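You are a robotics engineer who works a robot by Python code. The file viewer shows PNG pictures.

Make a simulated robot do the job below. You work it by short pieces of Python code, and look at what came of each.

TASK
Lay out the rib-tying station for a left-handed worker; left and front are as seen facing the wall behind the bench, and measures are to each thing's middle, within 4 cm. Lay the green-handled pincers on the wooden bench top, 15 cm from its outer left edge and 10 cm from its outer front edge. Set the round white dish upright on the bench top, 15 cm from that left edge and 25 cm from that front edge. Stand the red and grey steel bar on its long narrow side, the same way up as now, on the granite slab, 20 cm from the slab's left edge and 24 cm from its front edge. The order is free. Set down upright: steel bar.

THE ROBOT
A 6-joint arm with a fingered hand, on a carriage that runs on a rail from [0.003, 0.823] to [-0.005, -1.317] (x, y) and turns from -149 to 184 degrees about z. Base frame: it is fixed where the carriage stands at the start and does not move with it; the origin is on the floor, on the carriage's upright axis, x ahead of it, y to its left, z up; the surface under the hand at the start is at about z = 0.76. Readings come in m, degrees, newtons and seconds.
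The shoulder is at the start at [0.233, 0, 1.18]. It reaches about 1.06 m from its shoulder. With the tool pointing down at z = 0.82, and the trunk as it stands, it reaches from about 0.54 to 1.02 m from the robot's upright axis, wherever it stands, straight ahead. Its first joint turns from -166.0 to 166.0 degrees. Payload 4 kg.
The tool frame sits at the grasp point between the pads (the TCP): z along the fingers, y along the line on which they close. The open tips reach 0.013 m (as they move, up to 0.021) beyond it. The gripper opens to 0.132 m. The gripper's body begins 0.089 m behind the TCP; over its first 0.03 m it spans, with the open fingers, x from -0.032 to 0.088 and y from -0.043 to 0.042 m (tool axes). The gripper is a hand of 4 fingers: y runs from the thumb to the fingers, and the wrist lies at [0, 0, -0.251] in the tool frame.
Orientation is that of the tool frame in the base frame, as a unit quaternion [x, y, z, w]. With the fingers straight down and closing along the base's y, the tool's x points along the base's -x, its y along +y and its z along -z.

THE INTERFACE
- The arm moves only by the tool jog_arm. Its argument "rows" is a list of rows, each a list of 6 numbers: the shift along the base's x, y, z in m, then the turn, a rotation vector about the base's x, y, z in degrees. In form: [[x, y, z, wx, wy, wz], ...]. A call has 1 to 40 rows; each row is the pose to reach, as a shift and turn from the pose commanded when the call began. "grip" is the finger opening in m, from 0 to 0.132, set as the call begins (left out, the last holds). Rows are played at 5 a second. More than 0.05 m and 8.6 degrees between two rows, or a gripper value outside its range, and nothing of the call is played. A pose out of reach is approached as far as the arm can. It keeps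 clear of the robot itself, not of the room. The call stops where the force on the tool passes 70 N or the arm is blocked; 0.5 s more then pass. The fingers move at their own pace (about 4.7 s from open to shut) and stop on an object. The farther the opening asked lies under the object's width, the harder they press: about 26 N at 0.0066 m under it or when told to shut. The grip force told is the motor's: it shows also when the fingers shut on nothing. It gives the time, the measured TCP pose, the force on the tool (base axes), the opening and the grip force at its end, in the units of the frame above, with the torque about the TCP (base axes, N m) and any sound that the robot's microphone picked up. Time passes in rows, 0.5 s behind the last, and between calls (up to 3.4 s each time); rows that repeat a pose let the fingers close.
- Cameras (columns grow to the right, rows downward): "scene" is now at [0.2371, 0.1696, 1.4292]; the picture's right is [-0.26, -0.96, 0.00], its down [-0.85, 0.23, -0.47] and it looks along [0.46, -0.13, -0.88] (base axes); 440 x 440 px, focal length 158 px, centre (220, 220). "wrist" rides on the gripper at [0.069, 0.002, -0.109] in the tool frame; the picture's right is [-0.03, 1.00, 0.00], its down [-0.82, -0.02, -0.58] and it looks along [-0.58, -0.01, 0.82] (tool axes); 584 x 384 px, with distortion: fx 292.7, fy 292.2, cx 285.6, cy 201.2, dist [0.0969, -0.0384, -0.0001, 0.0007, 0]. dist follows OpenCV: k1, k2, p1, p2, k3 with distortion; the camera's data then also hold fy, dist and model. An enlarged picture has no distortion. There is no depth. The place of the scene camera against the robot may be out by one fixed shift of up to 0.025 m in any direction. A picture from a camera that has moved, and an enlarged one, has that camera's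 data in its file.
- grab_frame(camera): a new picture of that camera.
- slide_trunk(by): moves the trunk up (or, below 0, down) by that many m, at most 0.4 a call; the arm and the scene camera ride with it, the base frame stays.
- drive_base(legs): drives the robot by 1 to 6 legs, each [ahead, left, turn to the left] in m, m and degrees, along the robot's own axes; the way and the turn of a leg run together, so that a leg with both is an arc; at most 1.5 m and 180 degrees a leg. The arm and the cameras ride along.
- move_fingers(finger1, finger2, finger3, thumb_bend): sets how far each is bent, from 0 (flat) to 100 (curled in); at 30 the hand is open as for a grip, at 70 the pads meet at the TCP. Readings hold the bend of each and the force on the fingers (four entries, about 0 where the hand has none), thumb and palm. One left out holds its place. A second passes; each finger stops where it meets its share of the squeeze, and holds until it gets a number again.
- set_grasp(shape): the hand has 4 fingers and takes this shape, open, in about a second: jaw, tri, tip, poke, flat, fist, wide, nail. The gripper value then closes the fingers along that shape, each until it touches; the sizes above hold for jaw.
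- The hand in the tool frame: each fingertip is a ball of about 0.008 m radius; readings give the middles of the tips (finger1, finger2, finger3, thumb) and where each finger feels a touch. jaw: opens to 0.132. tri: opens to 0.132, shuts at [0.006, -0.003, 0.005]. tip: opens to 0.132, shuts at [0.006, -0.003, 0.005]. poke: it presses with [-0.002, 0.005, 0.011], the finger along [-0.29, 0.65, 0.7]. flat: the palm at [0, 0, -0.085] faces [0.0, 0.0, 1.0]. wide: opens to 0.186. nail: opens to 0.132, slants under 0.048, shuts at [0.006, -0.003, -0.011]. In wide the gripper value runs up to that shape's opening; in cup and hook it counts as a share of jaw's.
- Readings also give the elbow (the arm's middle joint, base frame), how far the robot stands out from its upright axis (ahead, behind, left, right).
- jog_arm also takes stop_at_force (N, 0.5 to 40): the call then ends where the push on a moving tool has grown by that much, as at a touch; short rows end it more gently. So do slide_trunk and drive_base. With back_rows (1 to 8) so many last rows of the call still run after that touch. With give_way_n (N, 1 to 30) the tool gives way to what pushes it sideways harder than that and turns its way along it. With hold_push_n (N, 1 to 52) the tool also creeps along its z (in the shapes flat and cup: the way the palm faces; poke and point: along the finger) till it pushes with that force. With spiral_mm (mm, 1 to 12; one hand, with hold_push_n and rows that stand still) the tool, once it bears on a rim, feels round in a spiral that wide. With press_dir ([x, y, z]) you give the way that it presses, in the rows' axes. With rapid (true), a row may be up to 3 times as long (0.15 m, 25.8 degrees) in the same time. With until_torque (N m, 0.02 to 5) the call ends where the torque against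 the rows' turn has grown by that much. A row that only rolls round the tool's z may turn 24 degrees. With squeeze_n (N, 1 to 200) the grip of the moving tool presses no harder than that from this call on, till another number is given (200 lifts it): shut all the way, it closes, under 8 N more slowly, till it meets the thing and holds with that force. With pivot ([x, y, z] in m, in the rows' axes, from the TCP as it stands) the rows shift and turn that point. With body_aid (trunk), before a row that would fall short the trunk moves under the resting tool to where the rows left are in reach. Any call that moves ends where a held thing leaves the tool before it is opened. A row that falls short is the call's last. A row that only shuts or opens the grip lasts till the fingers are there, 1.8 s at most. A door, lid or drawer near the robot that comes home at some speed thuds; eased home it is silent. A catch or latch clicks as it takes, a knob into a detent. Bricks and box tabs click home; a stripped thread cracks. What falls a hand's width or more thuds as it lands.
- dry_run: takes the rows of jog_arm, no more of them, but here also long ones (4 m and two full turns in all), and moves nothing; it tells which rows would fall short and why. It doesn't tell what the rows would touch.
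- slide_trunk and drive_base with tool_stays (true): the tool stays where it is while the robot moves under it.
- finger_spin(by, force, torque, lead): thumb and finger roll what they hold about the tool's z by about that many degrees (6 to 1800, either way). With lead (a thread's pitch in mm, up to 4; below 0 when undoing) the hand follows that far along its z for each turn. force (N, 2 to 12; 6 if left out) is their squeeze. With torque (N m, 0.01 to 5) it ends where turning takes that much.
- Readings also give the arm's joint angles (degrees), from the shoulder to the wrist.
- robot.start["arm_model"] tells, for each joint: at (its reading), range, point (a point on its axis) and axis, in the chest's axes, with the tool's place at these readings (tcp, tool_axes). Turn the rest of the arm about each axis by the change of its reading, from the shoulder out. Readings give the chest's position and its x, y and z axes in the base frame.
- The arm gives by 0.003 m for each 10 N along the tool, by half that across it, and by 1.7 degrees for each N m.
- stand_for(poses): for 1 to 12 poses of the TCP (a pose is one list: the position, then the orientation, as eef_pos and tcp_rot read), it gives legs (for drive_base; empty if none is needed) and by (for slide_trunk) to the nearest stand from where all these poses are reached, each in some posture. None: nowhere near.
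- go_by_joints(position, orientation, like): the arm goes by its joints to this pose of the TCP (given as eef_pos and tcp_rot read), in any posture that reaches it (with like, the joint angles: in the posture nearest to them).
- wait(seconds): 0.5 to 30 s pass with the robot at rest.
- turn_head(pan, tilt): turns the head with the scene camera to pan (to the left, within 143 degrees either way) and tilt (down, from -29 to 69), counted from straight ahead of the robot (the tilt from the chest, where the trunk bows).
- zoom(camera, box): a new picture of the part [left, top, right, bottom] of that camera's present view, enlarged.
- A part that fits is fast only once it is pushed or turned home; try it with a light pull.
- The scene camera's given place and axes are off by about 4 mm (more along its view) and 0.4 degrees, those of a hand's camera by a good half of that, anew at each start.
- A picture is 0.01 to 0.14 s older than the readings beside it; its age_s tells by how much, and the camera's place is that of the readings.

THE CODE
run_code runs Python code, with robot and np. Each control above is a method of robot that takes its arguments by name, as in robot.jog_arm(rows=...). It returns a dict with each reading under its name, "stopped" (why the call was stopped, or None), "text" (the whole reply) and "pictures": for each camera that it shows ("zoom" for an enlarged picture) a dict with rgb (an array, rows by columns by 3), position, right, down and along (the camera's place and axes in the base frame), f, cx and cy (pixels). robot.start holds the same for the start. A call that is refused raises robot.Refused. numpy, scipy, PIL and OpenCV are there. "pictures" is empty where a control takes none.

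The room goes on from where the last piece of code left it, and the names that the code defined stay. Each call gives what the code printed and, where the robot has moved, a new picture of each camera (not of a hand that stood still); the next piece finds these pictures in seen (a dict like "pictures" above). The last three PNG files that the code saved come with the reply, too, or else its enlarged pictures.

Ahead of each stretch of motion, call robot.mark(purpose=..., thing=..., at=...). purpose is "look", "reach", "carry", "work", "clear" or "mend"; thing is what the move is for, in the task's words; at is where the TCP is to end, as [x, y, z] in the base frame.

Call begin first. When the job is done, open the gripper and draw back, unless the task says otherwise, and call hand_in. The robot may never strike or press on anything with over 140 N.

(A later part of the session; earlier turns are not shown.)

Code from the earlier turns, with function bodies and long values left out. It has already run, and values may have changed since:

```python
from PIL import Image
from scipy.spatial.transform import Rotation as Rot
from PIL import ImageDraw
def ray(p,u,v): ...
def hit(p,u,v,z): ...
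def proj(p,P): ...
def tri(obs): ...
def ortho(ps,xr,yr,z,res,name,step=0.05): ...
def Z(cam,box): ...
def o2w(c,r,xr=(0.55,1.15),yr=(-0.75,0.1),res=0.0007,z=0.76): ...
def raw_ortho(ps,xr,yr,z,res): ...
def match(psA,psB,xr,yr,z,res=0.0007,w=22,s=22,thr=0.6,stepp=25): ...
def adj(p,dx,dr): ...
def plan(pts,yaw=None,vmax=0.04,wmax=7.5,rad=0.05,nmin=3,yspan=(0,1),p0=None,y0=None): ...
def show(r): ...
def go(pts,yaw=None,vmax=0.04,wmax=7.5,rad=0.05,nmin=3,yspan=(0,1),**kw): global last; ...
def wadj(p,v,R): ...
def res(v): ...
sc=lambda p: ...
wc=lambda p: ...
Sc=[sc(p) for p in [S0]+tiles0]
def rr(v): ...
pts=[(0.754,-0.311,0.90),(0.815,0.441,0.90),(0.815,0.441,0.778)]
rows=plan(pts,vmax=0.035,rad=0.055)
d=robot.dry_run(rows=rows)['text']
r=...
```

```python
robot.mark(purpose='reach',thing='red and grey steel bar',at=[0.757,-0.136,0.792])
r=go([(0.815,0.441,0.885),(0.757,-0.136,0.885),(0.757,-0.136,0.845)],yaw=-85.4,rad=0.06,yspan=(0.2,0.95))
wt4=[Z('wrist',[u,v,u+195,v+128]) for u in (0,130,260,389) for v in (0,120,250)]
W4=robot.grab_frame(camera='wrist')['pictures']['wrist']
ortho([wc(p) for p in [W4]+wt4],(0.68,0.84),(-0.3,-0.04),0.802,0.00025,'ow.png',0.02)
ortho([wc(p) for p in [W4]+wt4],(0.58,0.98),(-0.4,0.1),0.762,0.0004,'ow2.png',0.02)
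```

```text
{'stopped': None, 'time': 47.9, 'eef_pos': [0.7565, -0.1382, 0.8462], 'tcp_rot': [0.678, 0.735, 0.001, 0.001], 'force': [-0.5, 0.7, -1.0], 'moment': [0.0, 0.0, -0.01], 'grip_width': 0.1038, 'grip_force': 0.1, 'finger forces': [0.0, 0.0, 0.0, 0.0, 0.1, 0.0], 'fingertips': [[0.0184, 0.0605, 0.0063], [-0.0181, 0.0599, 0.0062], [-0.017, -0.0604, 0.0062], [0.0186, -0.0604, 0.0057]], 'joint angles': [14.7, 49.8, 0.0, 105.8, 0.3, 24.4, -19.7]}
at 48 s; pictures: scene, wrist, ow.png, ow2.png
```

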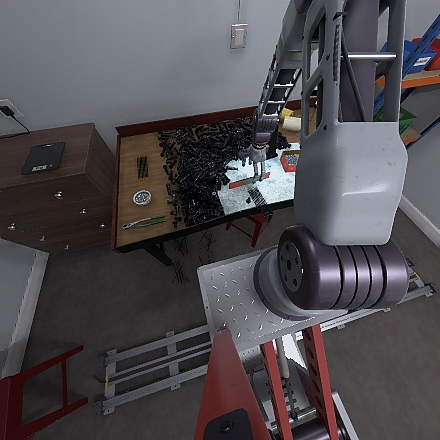

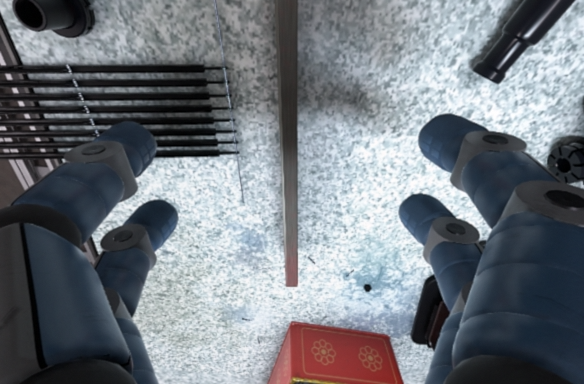

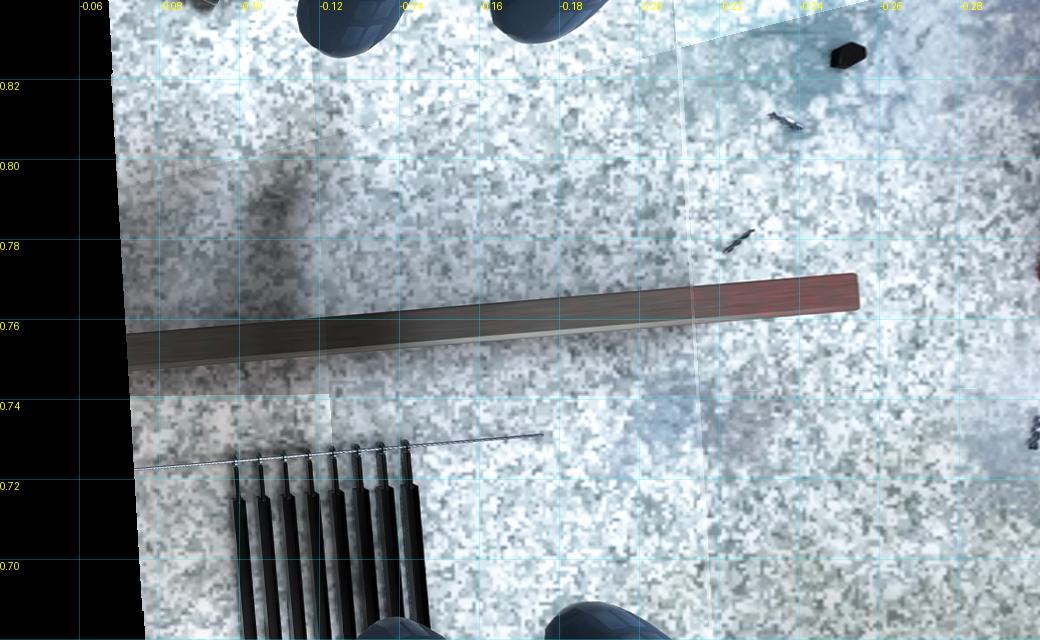

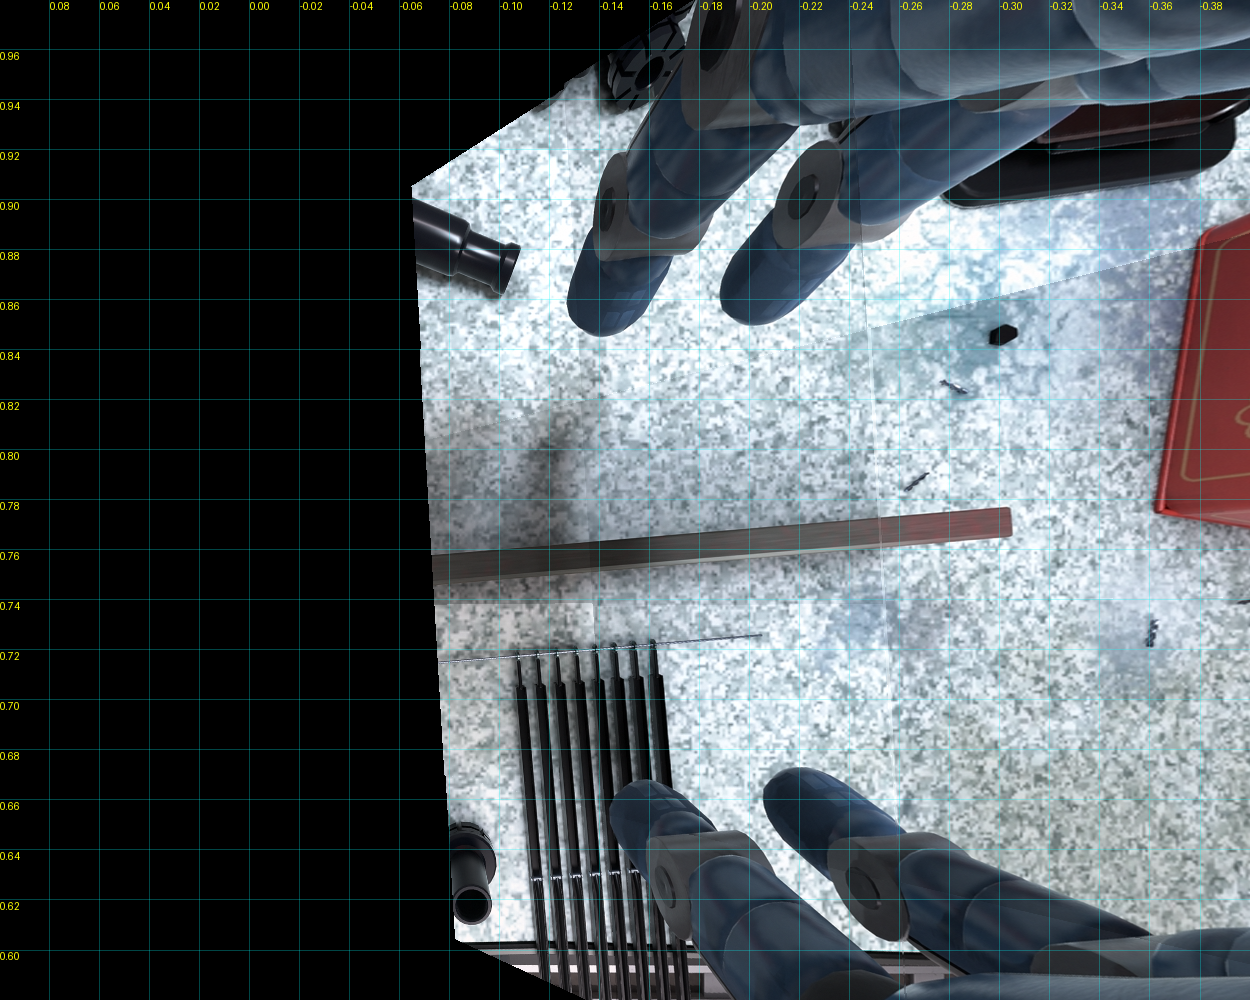

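```python
robot.mark(purpose='reach',thing='red and grey steel bar',at=[0.7572,-0.135,0.793])
r=go([(0.7572,-0.135,0.793)],yaw=-85.3,vmax=0.007,grip=0.03,stop_at_force=4)
if not r['stopped'] and abs(r['eef_pos'][0]-0.7572)<0.0018:
    r=robot.jog_arm(rows=[[0,0,0,0,0,0]],grip=0.0,squeeze_n=24);last=r;show(r)
zt=Z('scene',[212,150,262,200]);Image.fromarray(zt['rgb']).resize((880,880),Image.LANCZOS).save('a.png')
I=Image.open('a.png');D=ImageDraw.Draw(I)
c=np.array([0.838,-0.157,0.762]);Rz=Rot.from_euler('z',2,degrees=True)
q=proj(sc(zt),c+Rz.apply([[-.0045,-.12,0],[.0045,-.12,0],[.0045,.12,0],[-.0045,.12,0]]))*2
D.polygon([tuple(x) for x in q],outline='red');I.save('a.png')
```

```text
{'stopped': None, 'time': 50.6, 'eef_pos': [0.7572, -0.1354, 0.7947], 'tcp_rot': [0.678, 0.735, 0.001, 0.001], 'force': [-0.2, 0.2, 0.5], 'moment': [0.03, 0.02, 0.0], 'grip_width': 0.0302, 'grip_force': 0.0, 'finger forces': [0.1, 0.0, 0.1, 0.1, 0.0, 0.1], 'fingertips': [[0.0178, 0.0227, 0.0055], [-0.0183, 0.0229, 0.0047], [-0.0178, -0.0228, 0.0046], [0.0187, -0.023, 0.0045]], 'joint angles': [14.5, 55.9, 0.0, 104.0, 0.3, 20.1, -19.6]}
{'stopped': None, 'time': 53.2, 'eef_pos': [0.7573, -0.1354, 0.7942], 'tcp_rot': [0.677, 0.736, 0.001, 0.001], 'force': [-0.1, -0.4, 0.4], 'moment': [-0.02, -0.04, 0.0], 'grip_width': 0.0067, 'grip_force': 24.1, 'finger forces': [20.8, 21.5, 20.5, 0.0, 21.3, 0.0], 'fingertips': [[0.0176, 0.0103, 0.0042], [-0.0177, 0.0109, 0.0051], [-0.0179, -0.0085, 0.0039], [0.0191, -0.0093, 0.0041]], 'joint angles': [14.6, 56.0, 0.0, 103.9, 0.5, 20.0, -19.7]}
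['touch: [[0.0176, 0.0049, 0.0037], [-0.0182, 0.0054, 0.006], [-0.0181, -0.004, 0.0034], [0.0189, -0.0039, 0.0039]]']
at 53 s; pictures: scene, wrist, a.png
```

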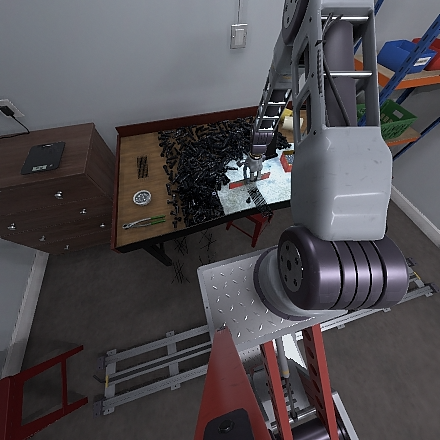

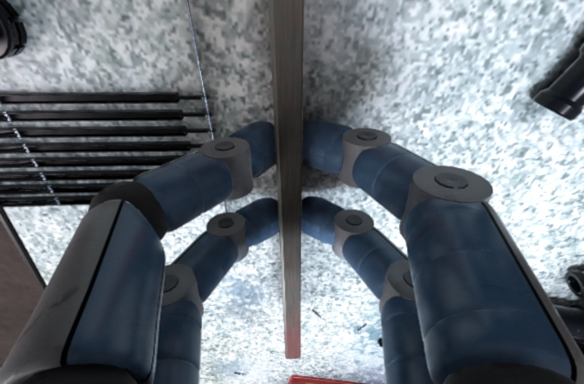

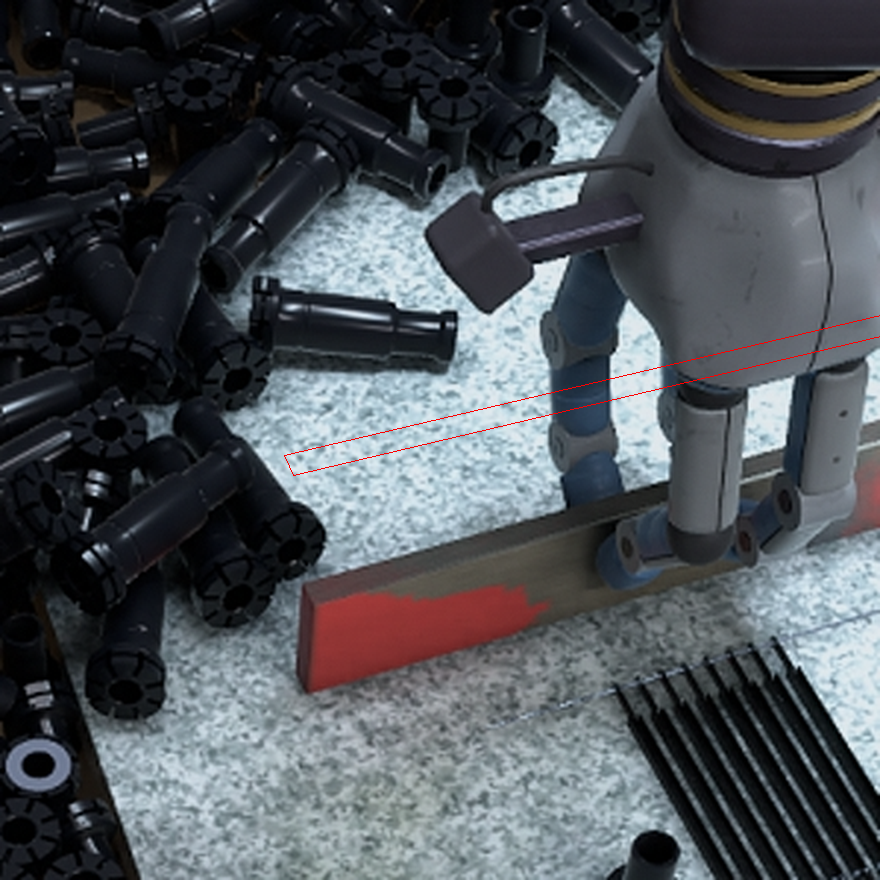

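```python
Wb=Z('wrist',[190,100,390,380])
robot.mark(purpose='carry',thing='red and grey steel bar',at=[0.838,-0.157,0.794])
r=go([(0.7572,-0.138,0.85),(0.838,-0.157,0.85),(0.838,-0.157,0.808)],yaw=-88,vmax=0.018,rad=0.025,yspan=(0.25,0.75))
Wa=Z('wrist',[190,100,390,380])
Image.fromarray(np.hstack([Wb['rgb'],Wa['rgb']])).save('b.png')
zt=Z('scene',[218,145,282,209]);Image.fromarray(zt['rgb']).resize((880,880),Image.LANCZOS).save('a.png')
```

```text
{'stopped': None, 'time': 56.1, 'eef_pos': [0.8366, -0.1566, 0.8103], 'tcp_rot': [0.694, 0.72, 0.0, -0.001], 'force': [-0.3, 1.2, -7.2], 'moment': [-0.02, 0.0, 0.0], 'grip_width': 0.0066, 'grip_force': 24.2, 'finger forces': [20.7, 21.9, 21.5, 0.1, 21.1, 0.1], 'fingertips': [[0.0176, 0.0103, 0.0042], [-0.0177, 0.0109, 0.0051], [-0.0179, -0.0085, 0.0039], [0.0191, -0.0093, 0.0041]], 'joint angles': [14.6, 60.1, 0.0, 87.1, 0.3, 32.9, -16.9]}
['touch: [[0.0176, 0.005, 0.0032], [-0.0185, 0.0048, 0.0052], [-0.0181, -0.005, 0.0038], [0.0193, -0.0039, 0.0042]]']
at 56 s; pictures: scene, wrist, b.png, a.png
```

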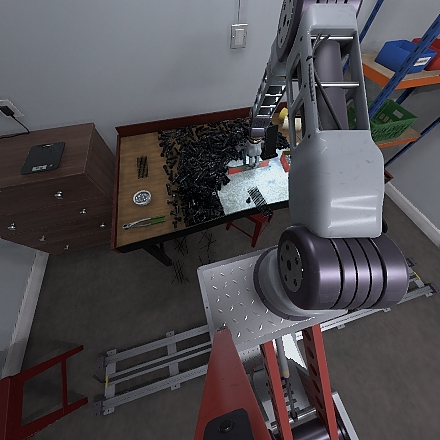

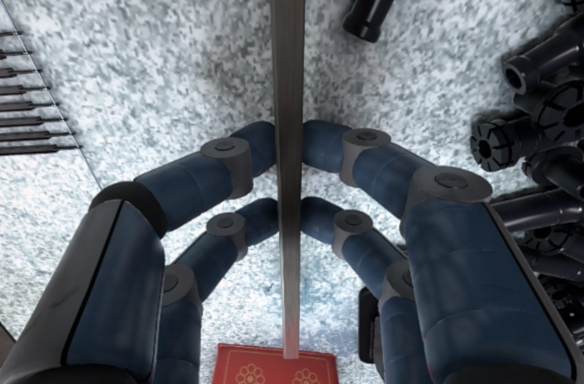

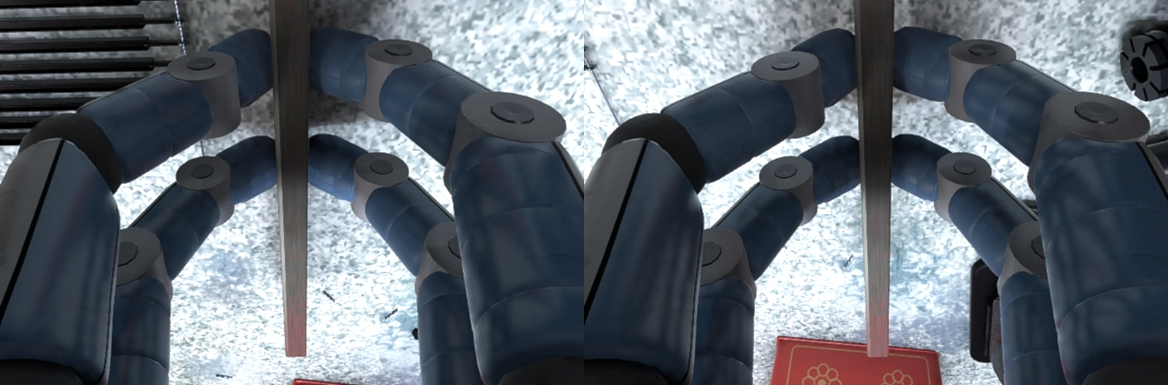

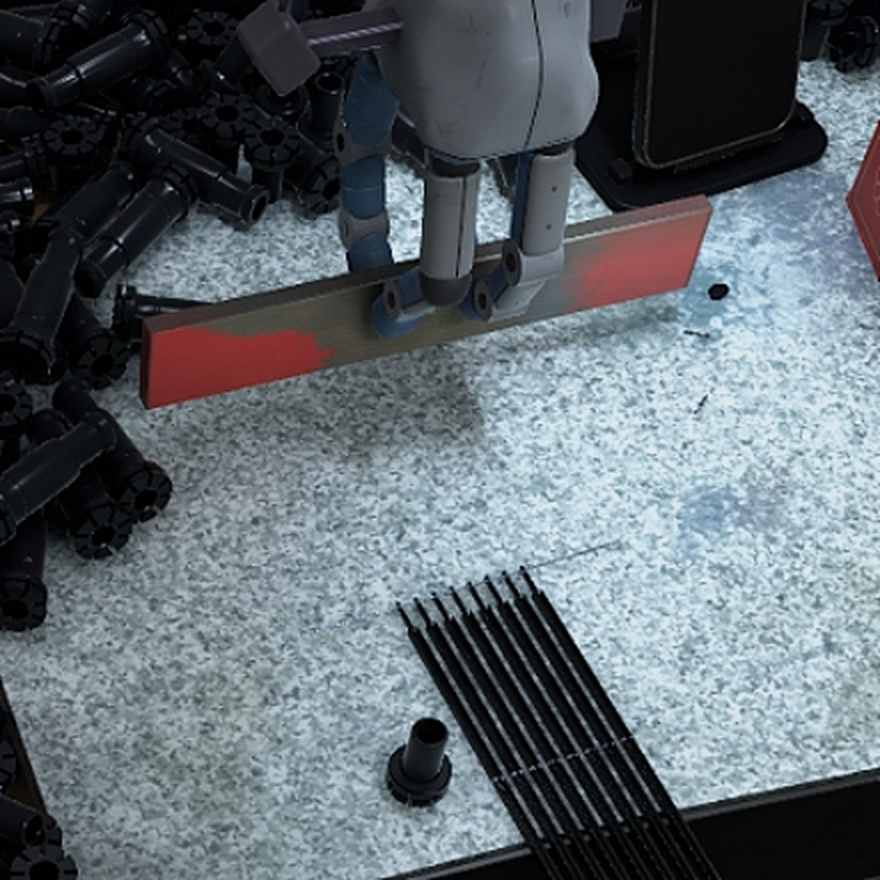

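```python
r=go([(0.838,-0.157,0.788)],vmax=0.0028,stop_at_force=7.5)
```

```text
{'stopped': None, 'time': 58.4, 'eef_pos': [0.8373, -0.1566, 0.7926], 'tcp_rot': [0.694, 0.72, 0.0, -0.001], 'force': [-0.3, 2.4, -0.7], 'moment': [0.01, -0.01, 0.02], 'grip_width': 0.0066, 'grip_force': 24.0, 'finger forces': [20.9, 22.4, 22.3, 0.1, 22.2, 0.0], 'fingertips': [[0.0176, 0.0103, 0.0042], [-0.0177, 0.0109, 0.0051], [-0.0179, -0.0085, 0.0039], [0.0191, -0.0093, 0.0041]], 'joint angles': [14.6, 62.1, 0.0, 86.2, 0.3, 31.8, -16.9]}
['touch: [[0.0181, 0.0051, 0.0036], [-0.0182, 0.0056, 0.0045], [-0.0184, -0.0051, 0.0041], [0.0188, -0.0035, 0.0037]]']
at 58 s; pictures: scene, wrist
```

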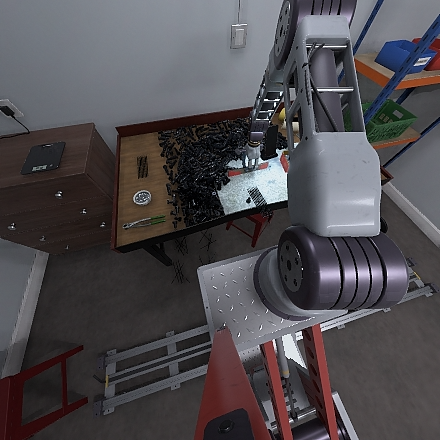

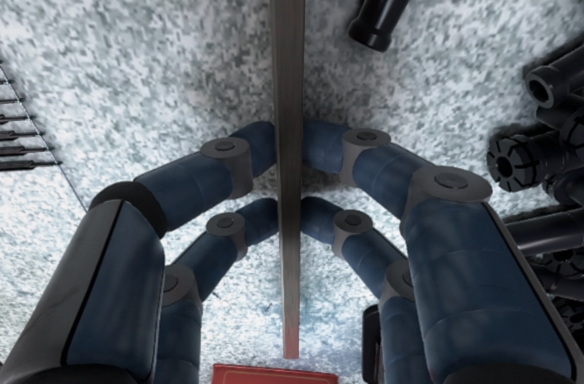

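```python
robot.mark(purpose='clear',thing='red and grey steel bar',at=[0.76,-0.24,1.0])
r=robot.jog_arm(rows=[[0,0,0,0,0,0]],grip=0.04);show(r)
if r['grip_width']>0.033 and max(r['finger forces'])<0.5:
    r=go([(0.838,-0.157,0.90),(0.76,-0.24,1.0)],vmax=0.03,rad=0.05,grip=0.09)
tilesF=[sc(Z('scene',[u,v,u+74,v+74])) for u in range(100,330,68) for v in (120,185)]
ortho(tilesF,(0.5,1.2),(-0.62,0.66),0.762,0.001,'f.png',0.1)
ortho(Sc,(0.5,1.2),(-0.62,0.66),0.762,0.001,'f0.png',0.1)
zt=Z('scene',[218,145,282,209]);zl=Z('scene',[105,180,180,255])
Image.fromarray(np.hstack([zl['rgb'],zt['rgb']])).resize((1320,660),Image.LANCZOS).save('a.png')
```

```text
{'stopped': None, 'time': 61.5, 'eef_pos': [0.837, -0.1567, 0.7917], 'tcp_rot': [0.694, 0.72, 0.0, -0.001], 'force': [0.7, -0.7, 0.4], 'moment': [-0.01, -0.04, 0.01], 'grip_width': 0.0402, 'grip_force': 0.0, 'finger forces': [0.0, 0.0, 0.0, 0.0, 0.1, 0.0], 'fingertips': [[0.0176, 0.0272, 0.0042], [-0.018, 0.0277, 0.0049], [-0.0179, -0.0271, 0.0045], [0.0186, -0.0274, 0.0046]], 'joint angles': [14.6, 62.2, 0.0, 86.1, 0.3, 31.8, -16.9]}
{'stopped': None, 'time': 64.3, 'eef_pos': [0.7588, -0.2395, 1.0021], 'tcp_rot': [0.694, 0.72, 0.001, -0.001], 'force': [-0.7, -0.8, -0.2], 'moment': [0.03, 0.02, -0.02], 'grip_width': 0.0856, 'grip_force': 0.1, 'finger forces': [0.0, 0.0, 0.0, 0.0, 0.0, 0.0], 'fingertips': [[0.0175, 0.0532, 0.0056], [-0.0176, 0.0536, 0.0057], [-0.0183, -0.0525, 0.0056], [0.0191, -0.0525, 0.0053]], 'joint angles': [24.6, 37.1, 0.0, 98.6, 0.2, 44.4, -26.8]}
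at 64 s; pictures: scene, wrist, f.png, f0.png, a.png
```

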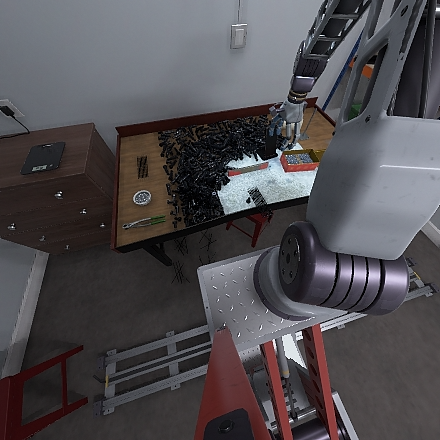

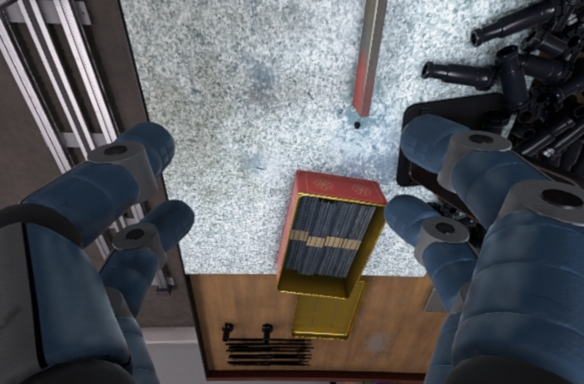

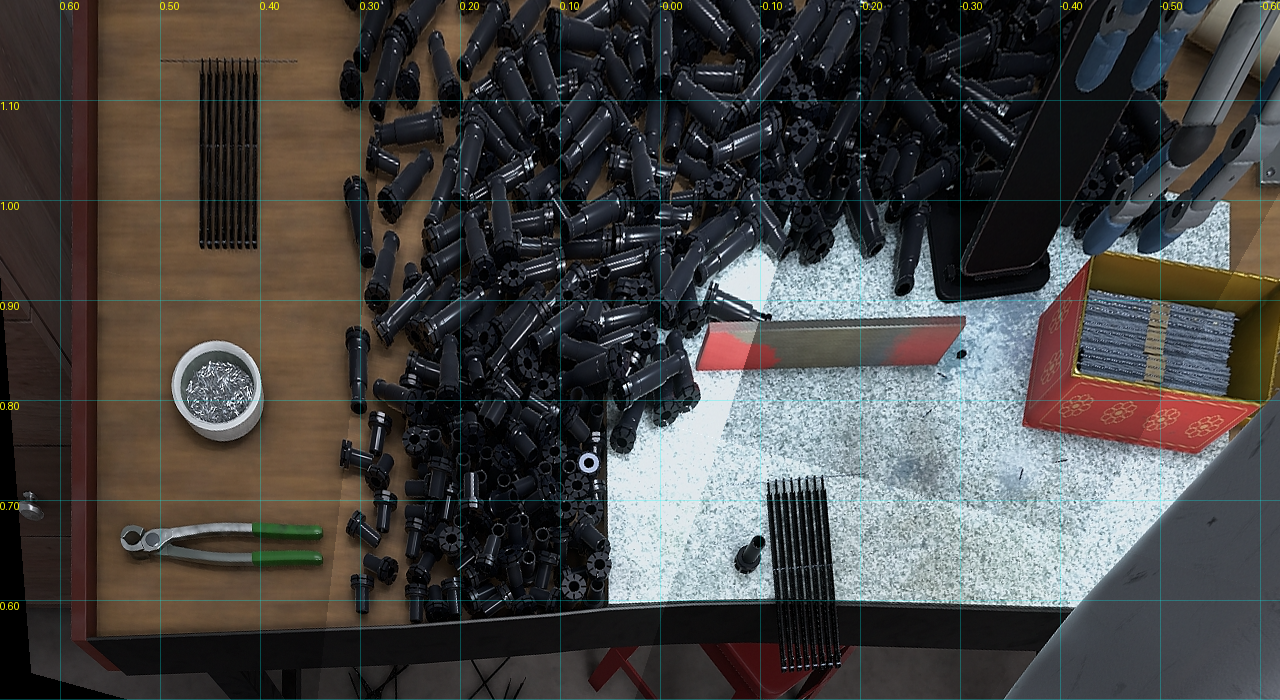

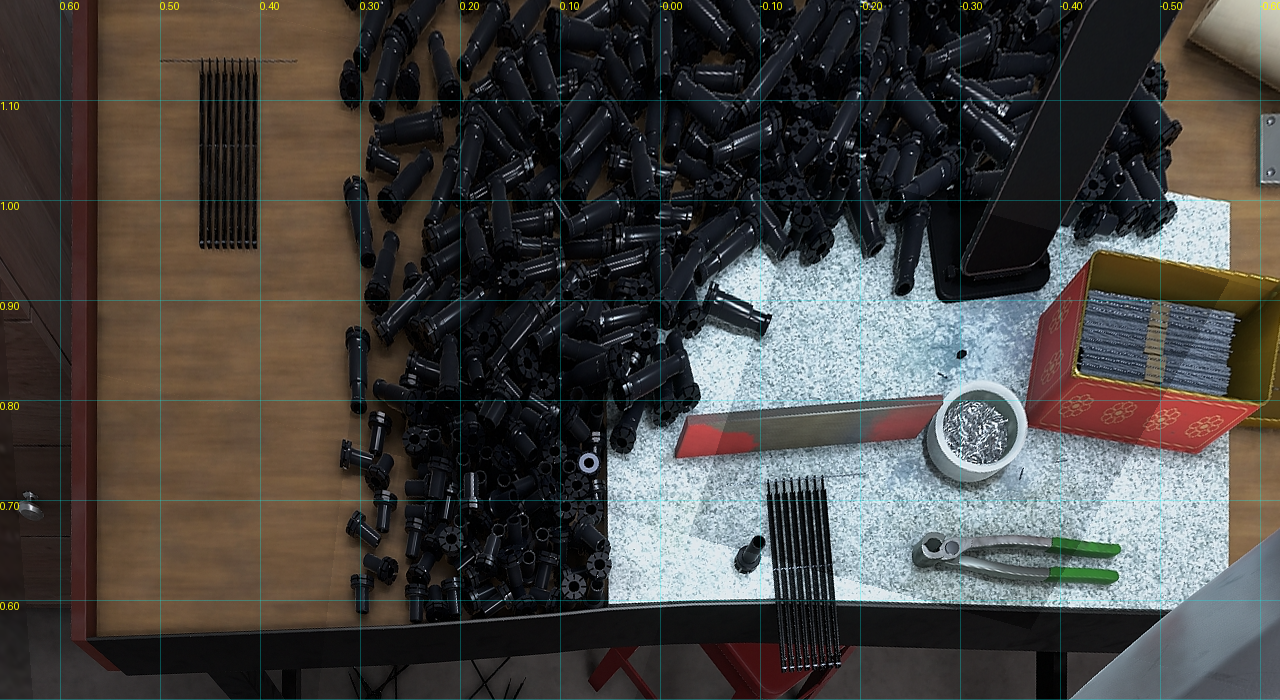

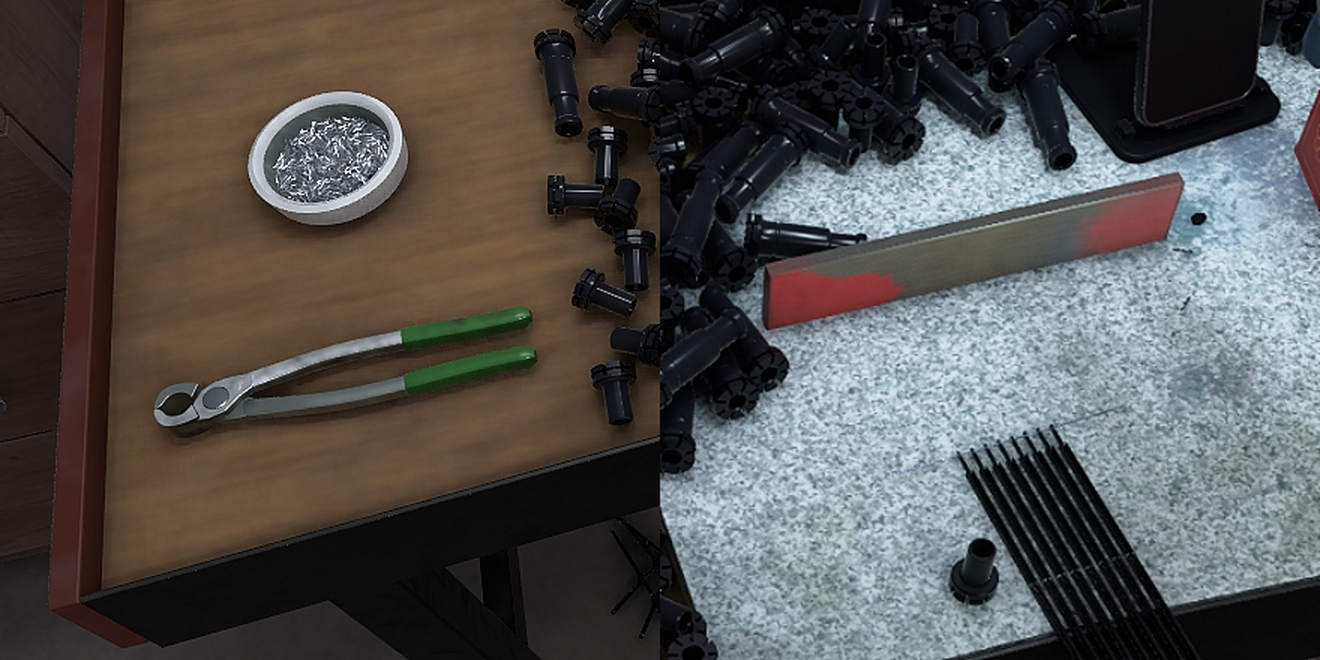

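Request:
hand_in()

```text
Handed in.
```

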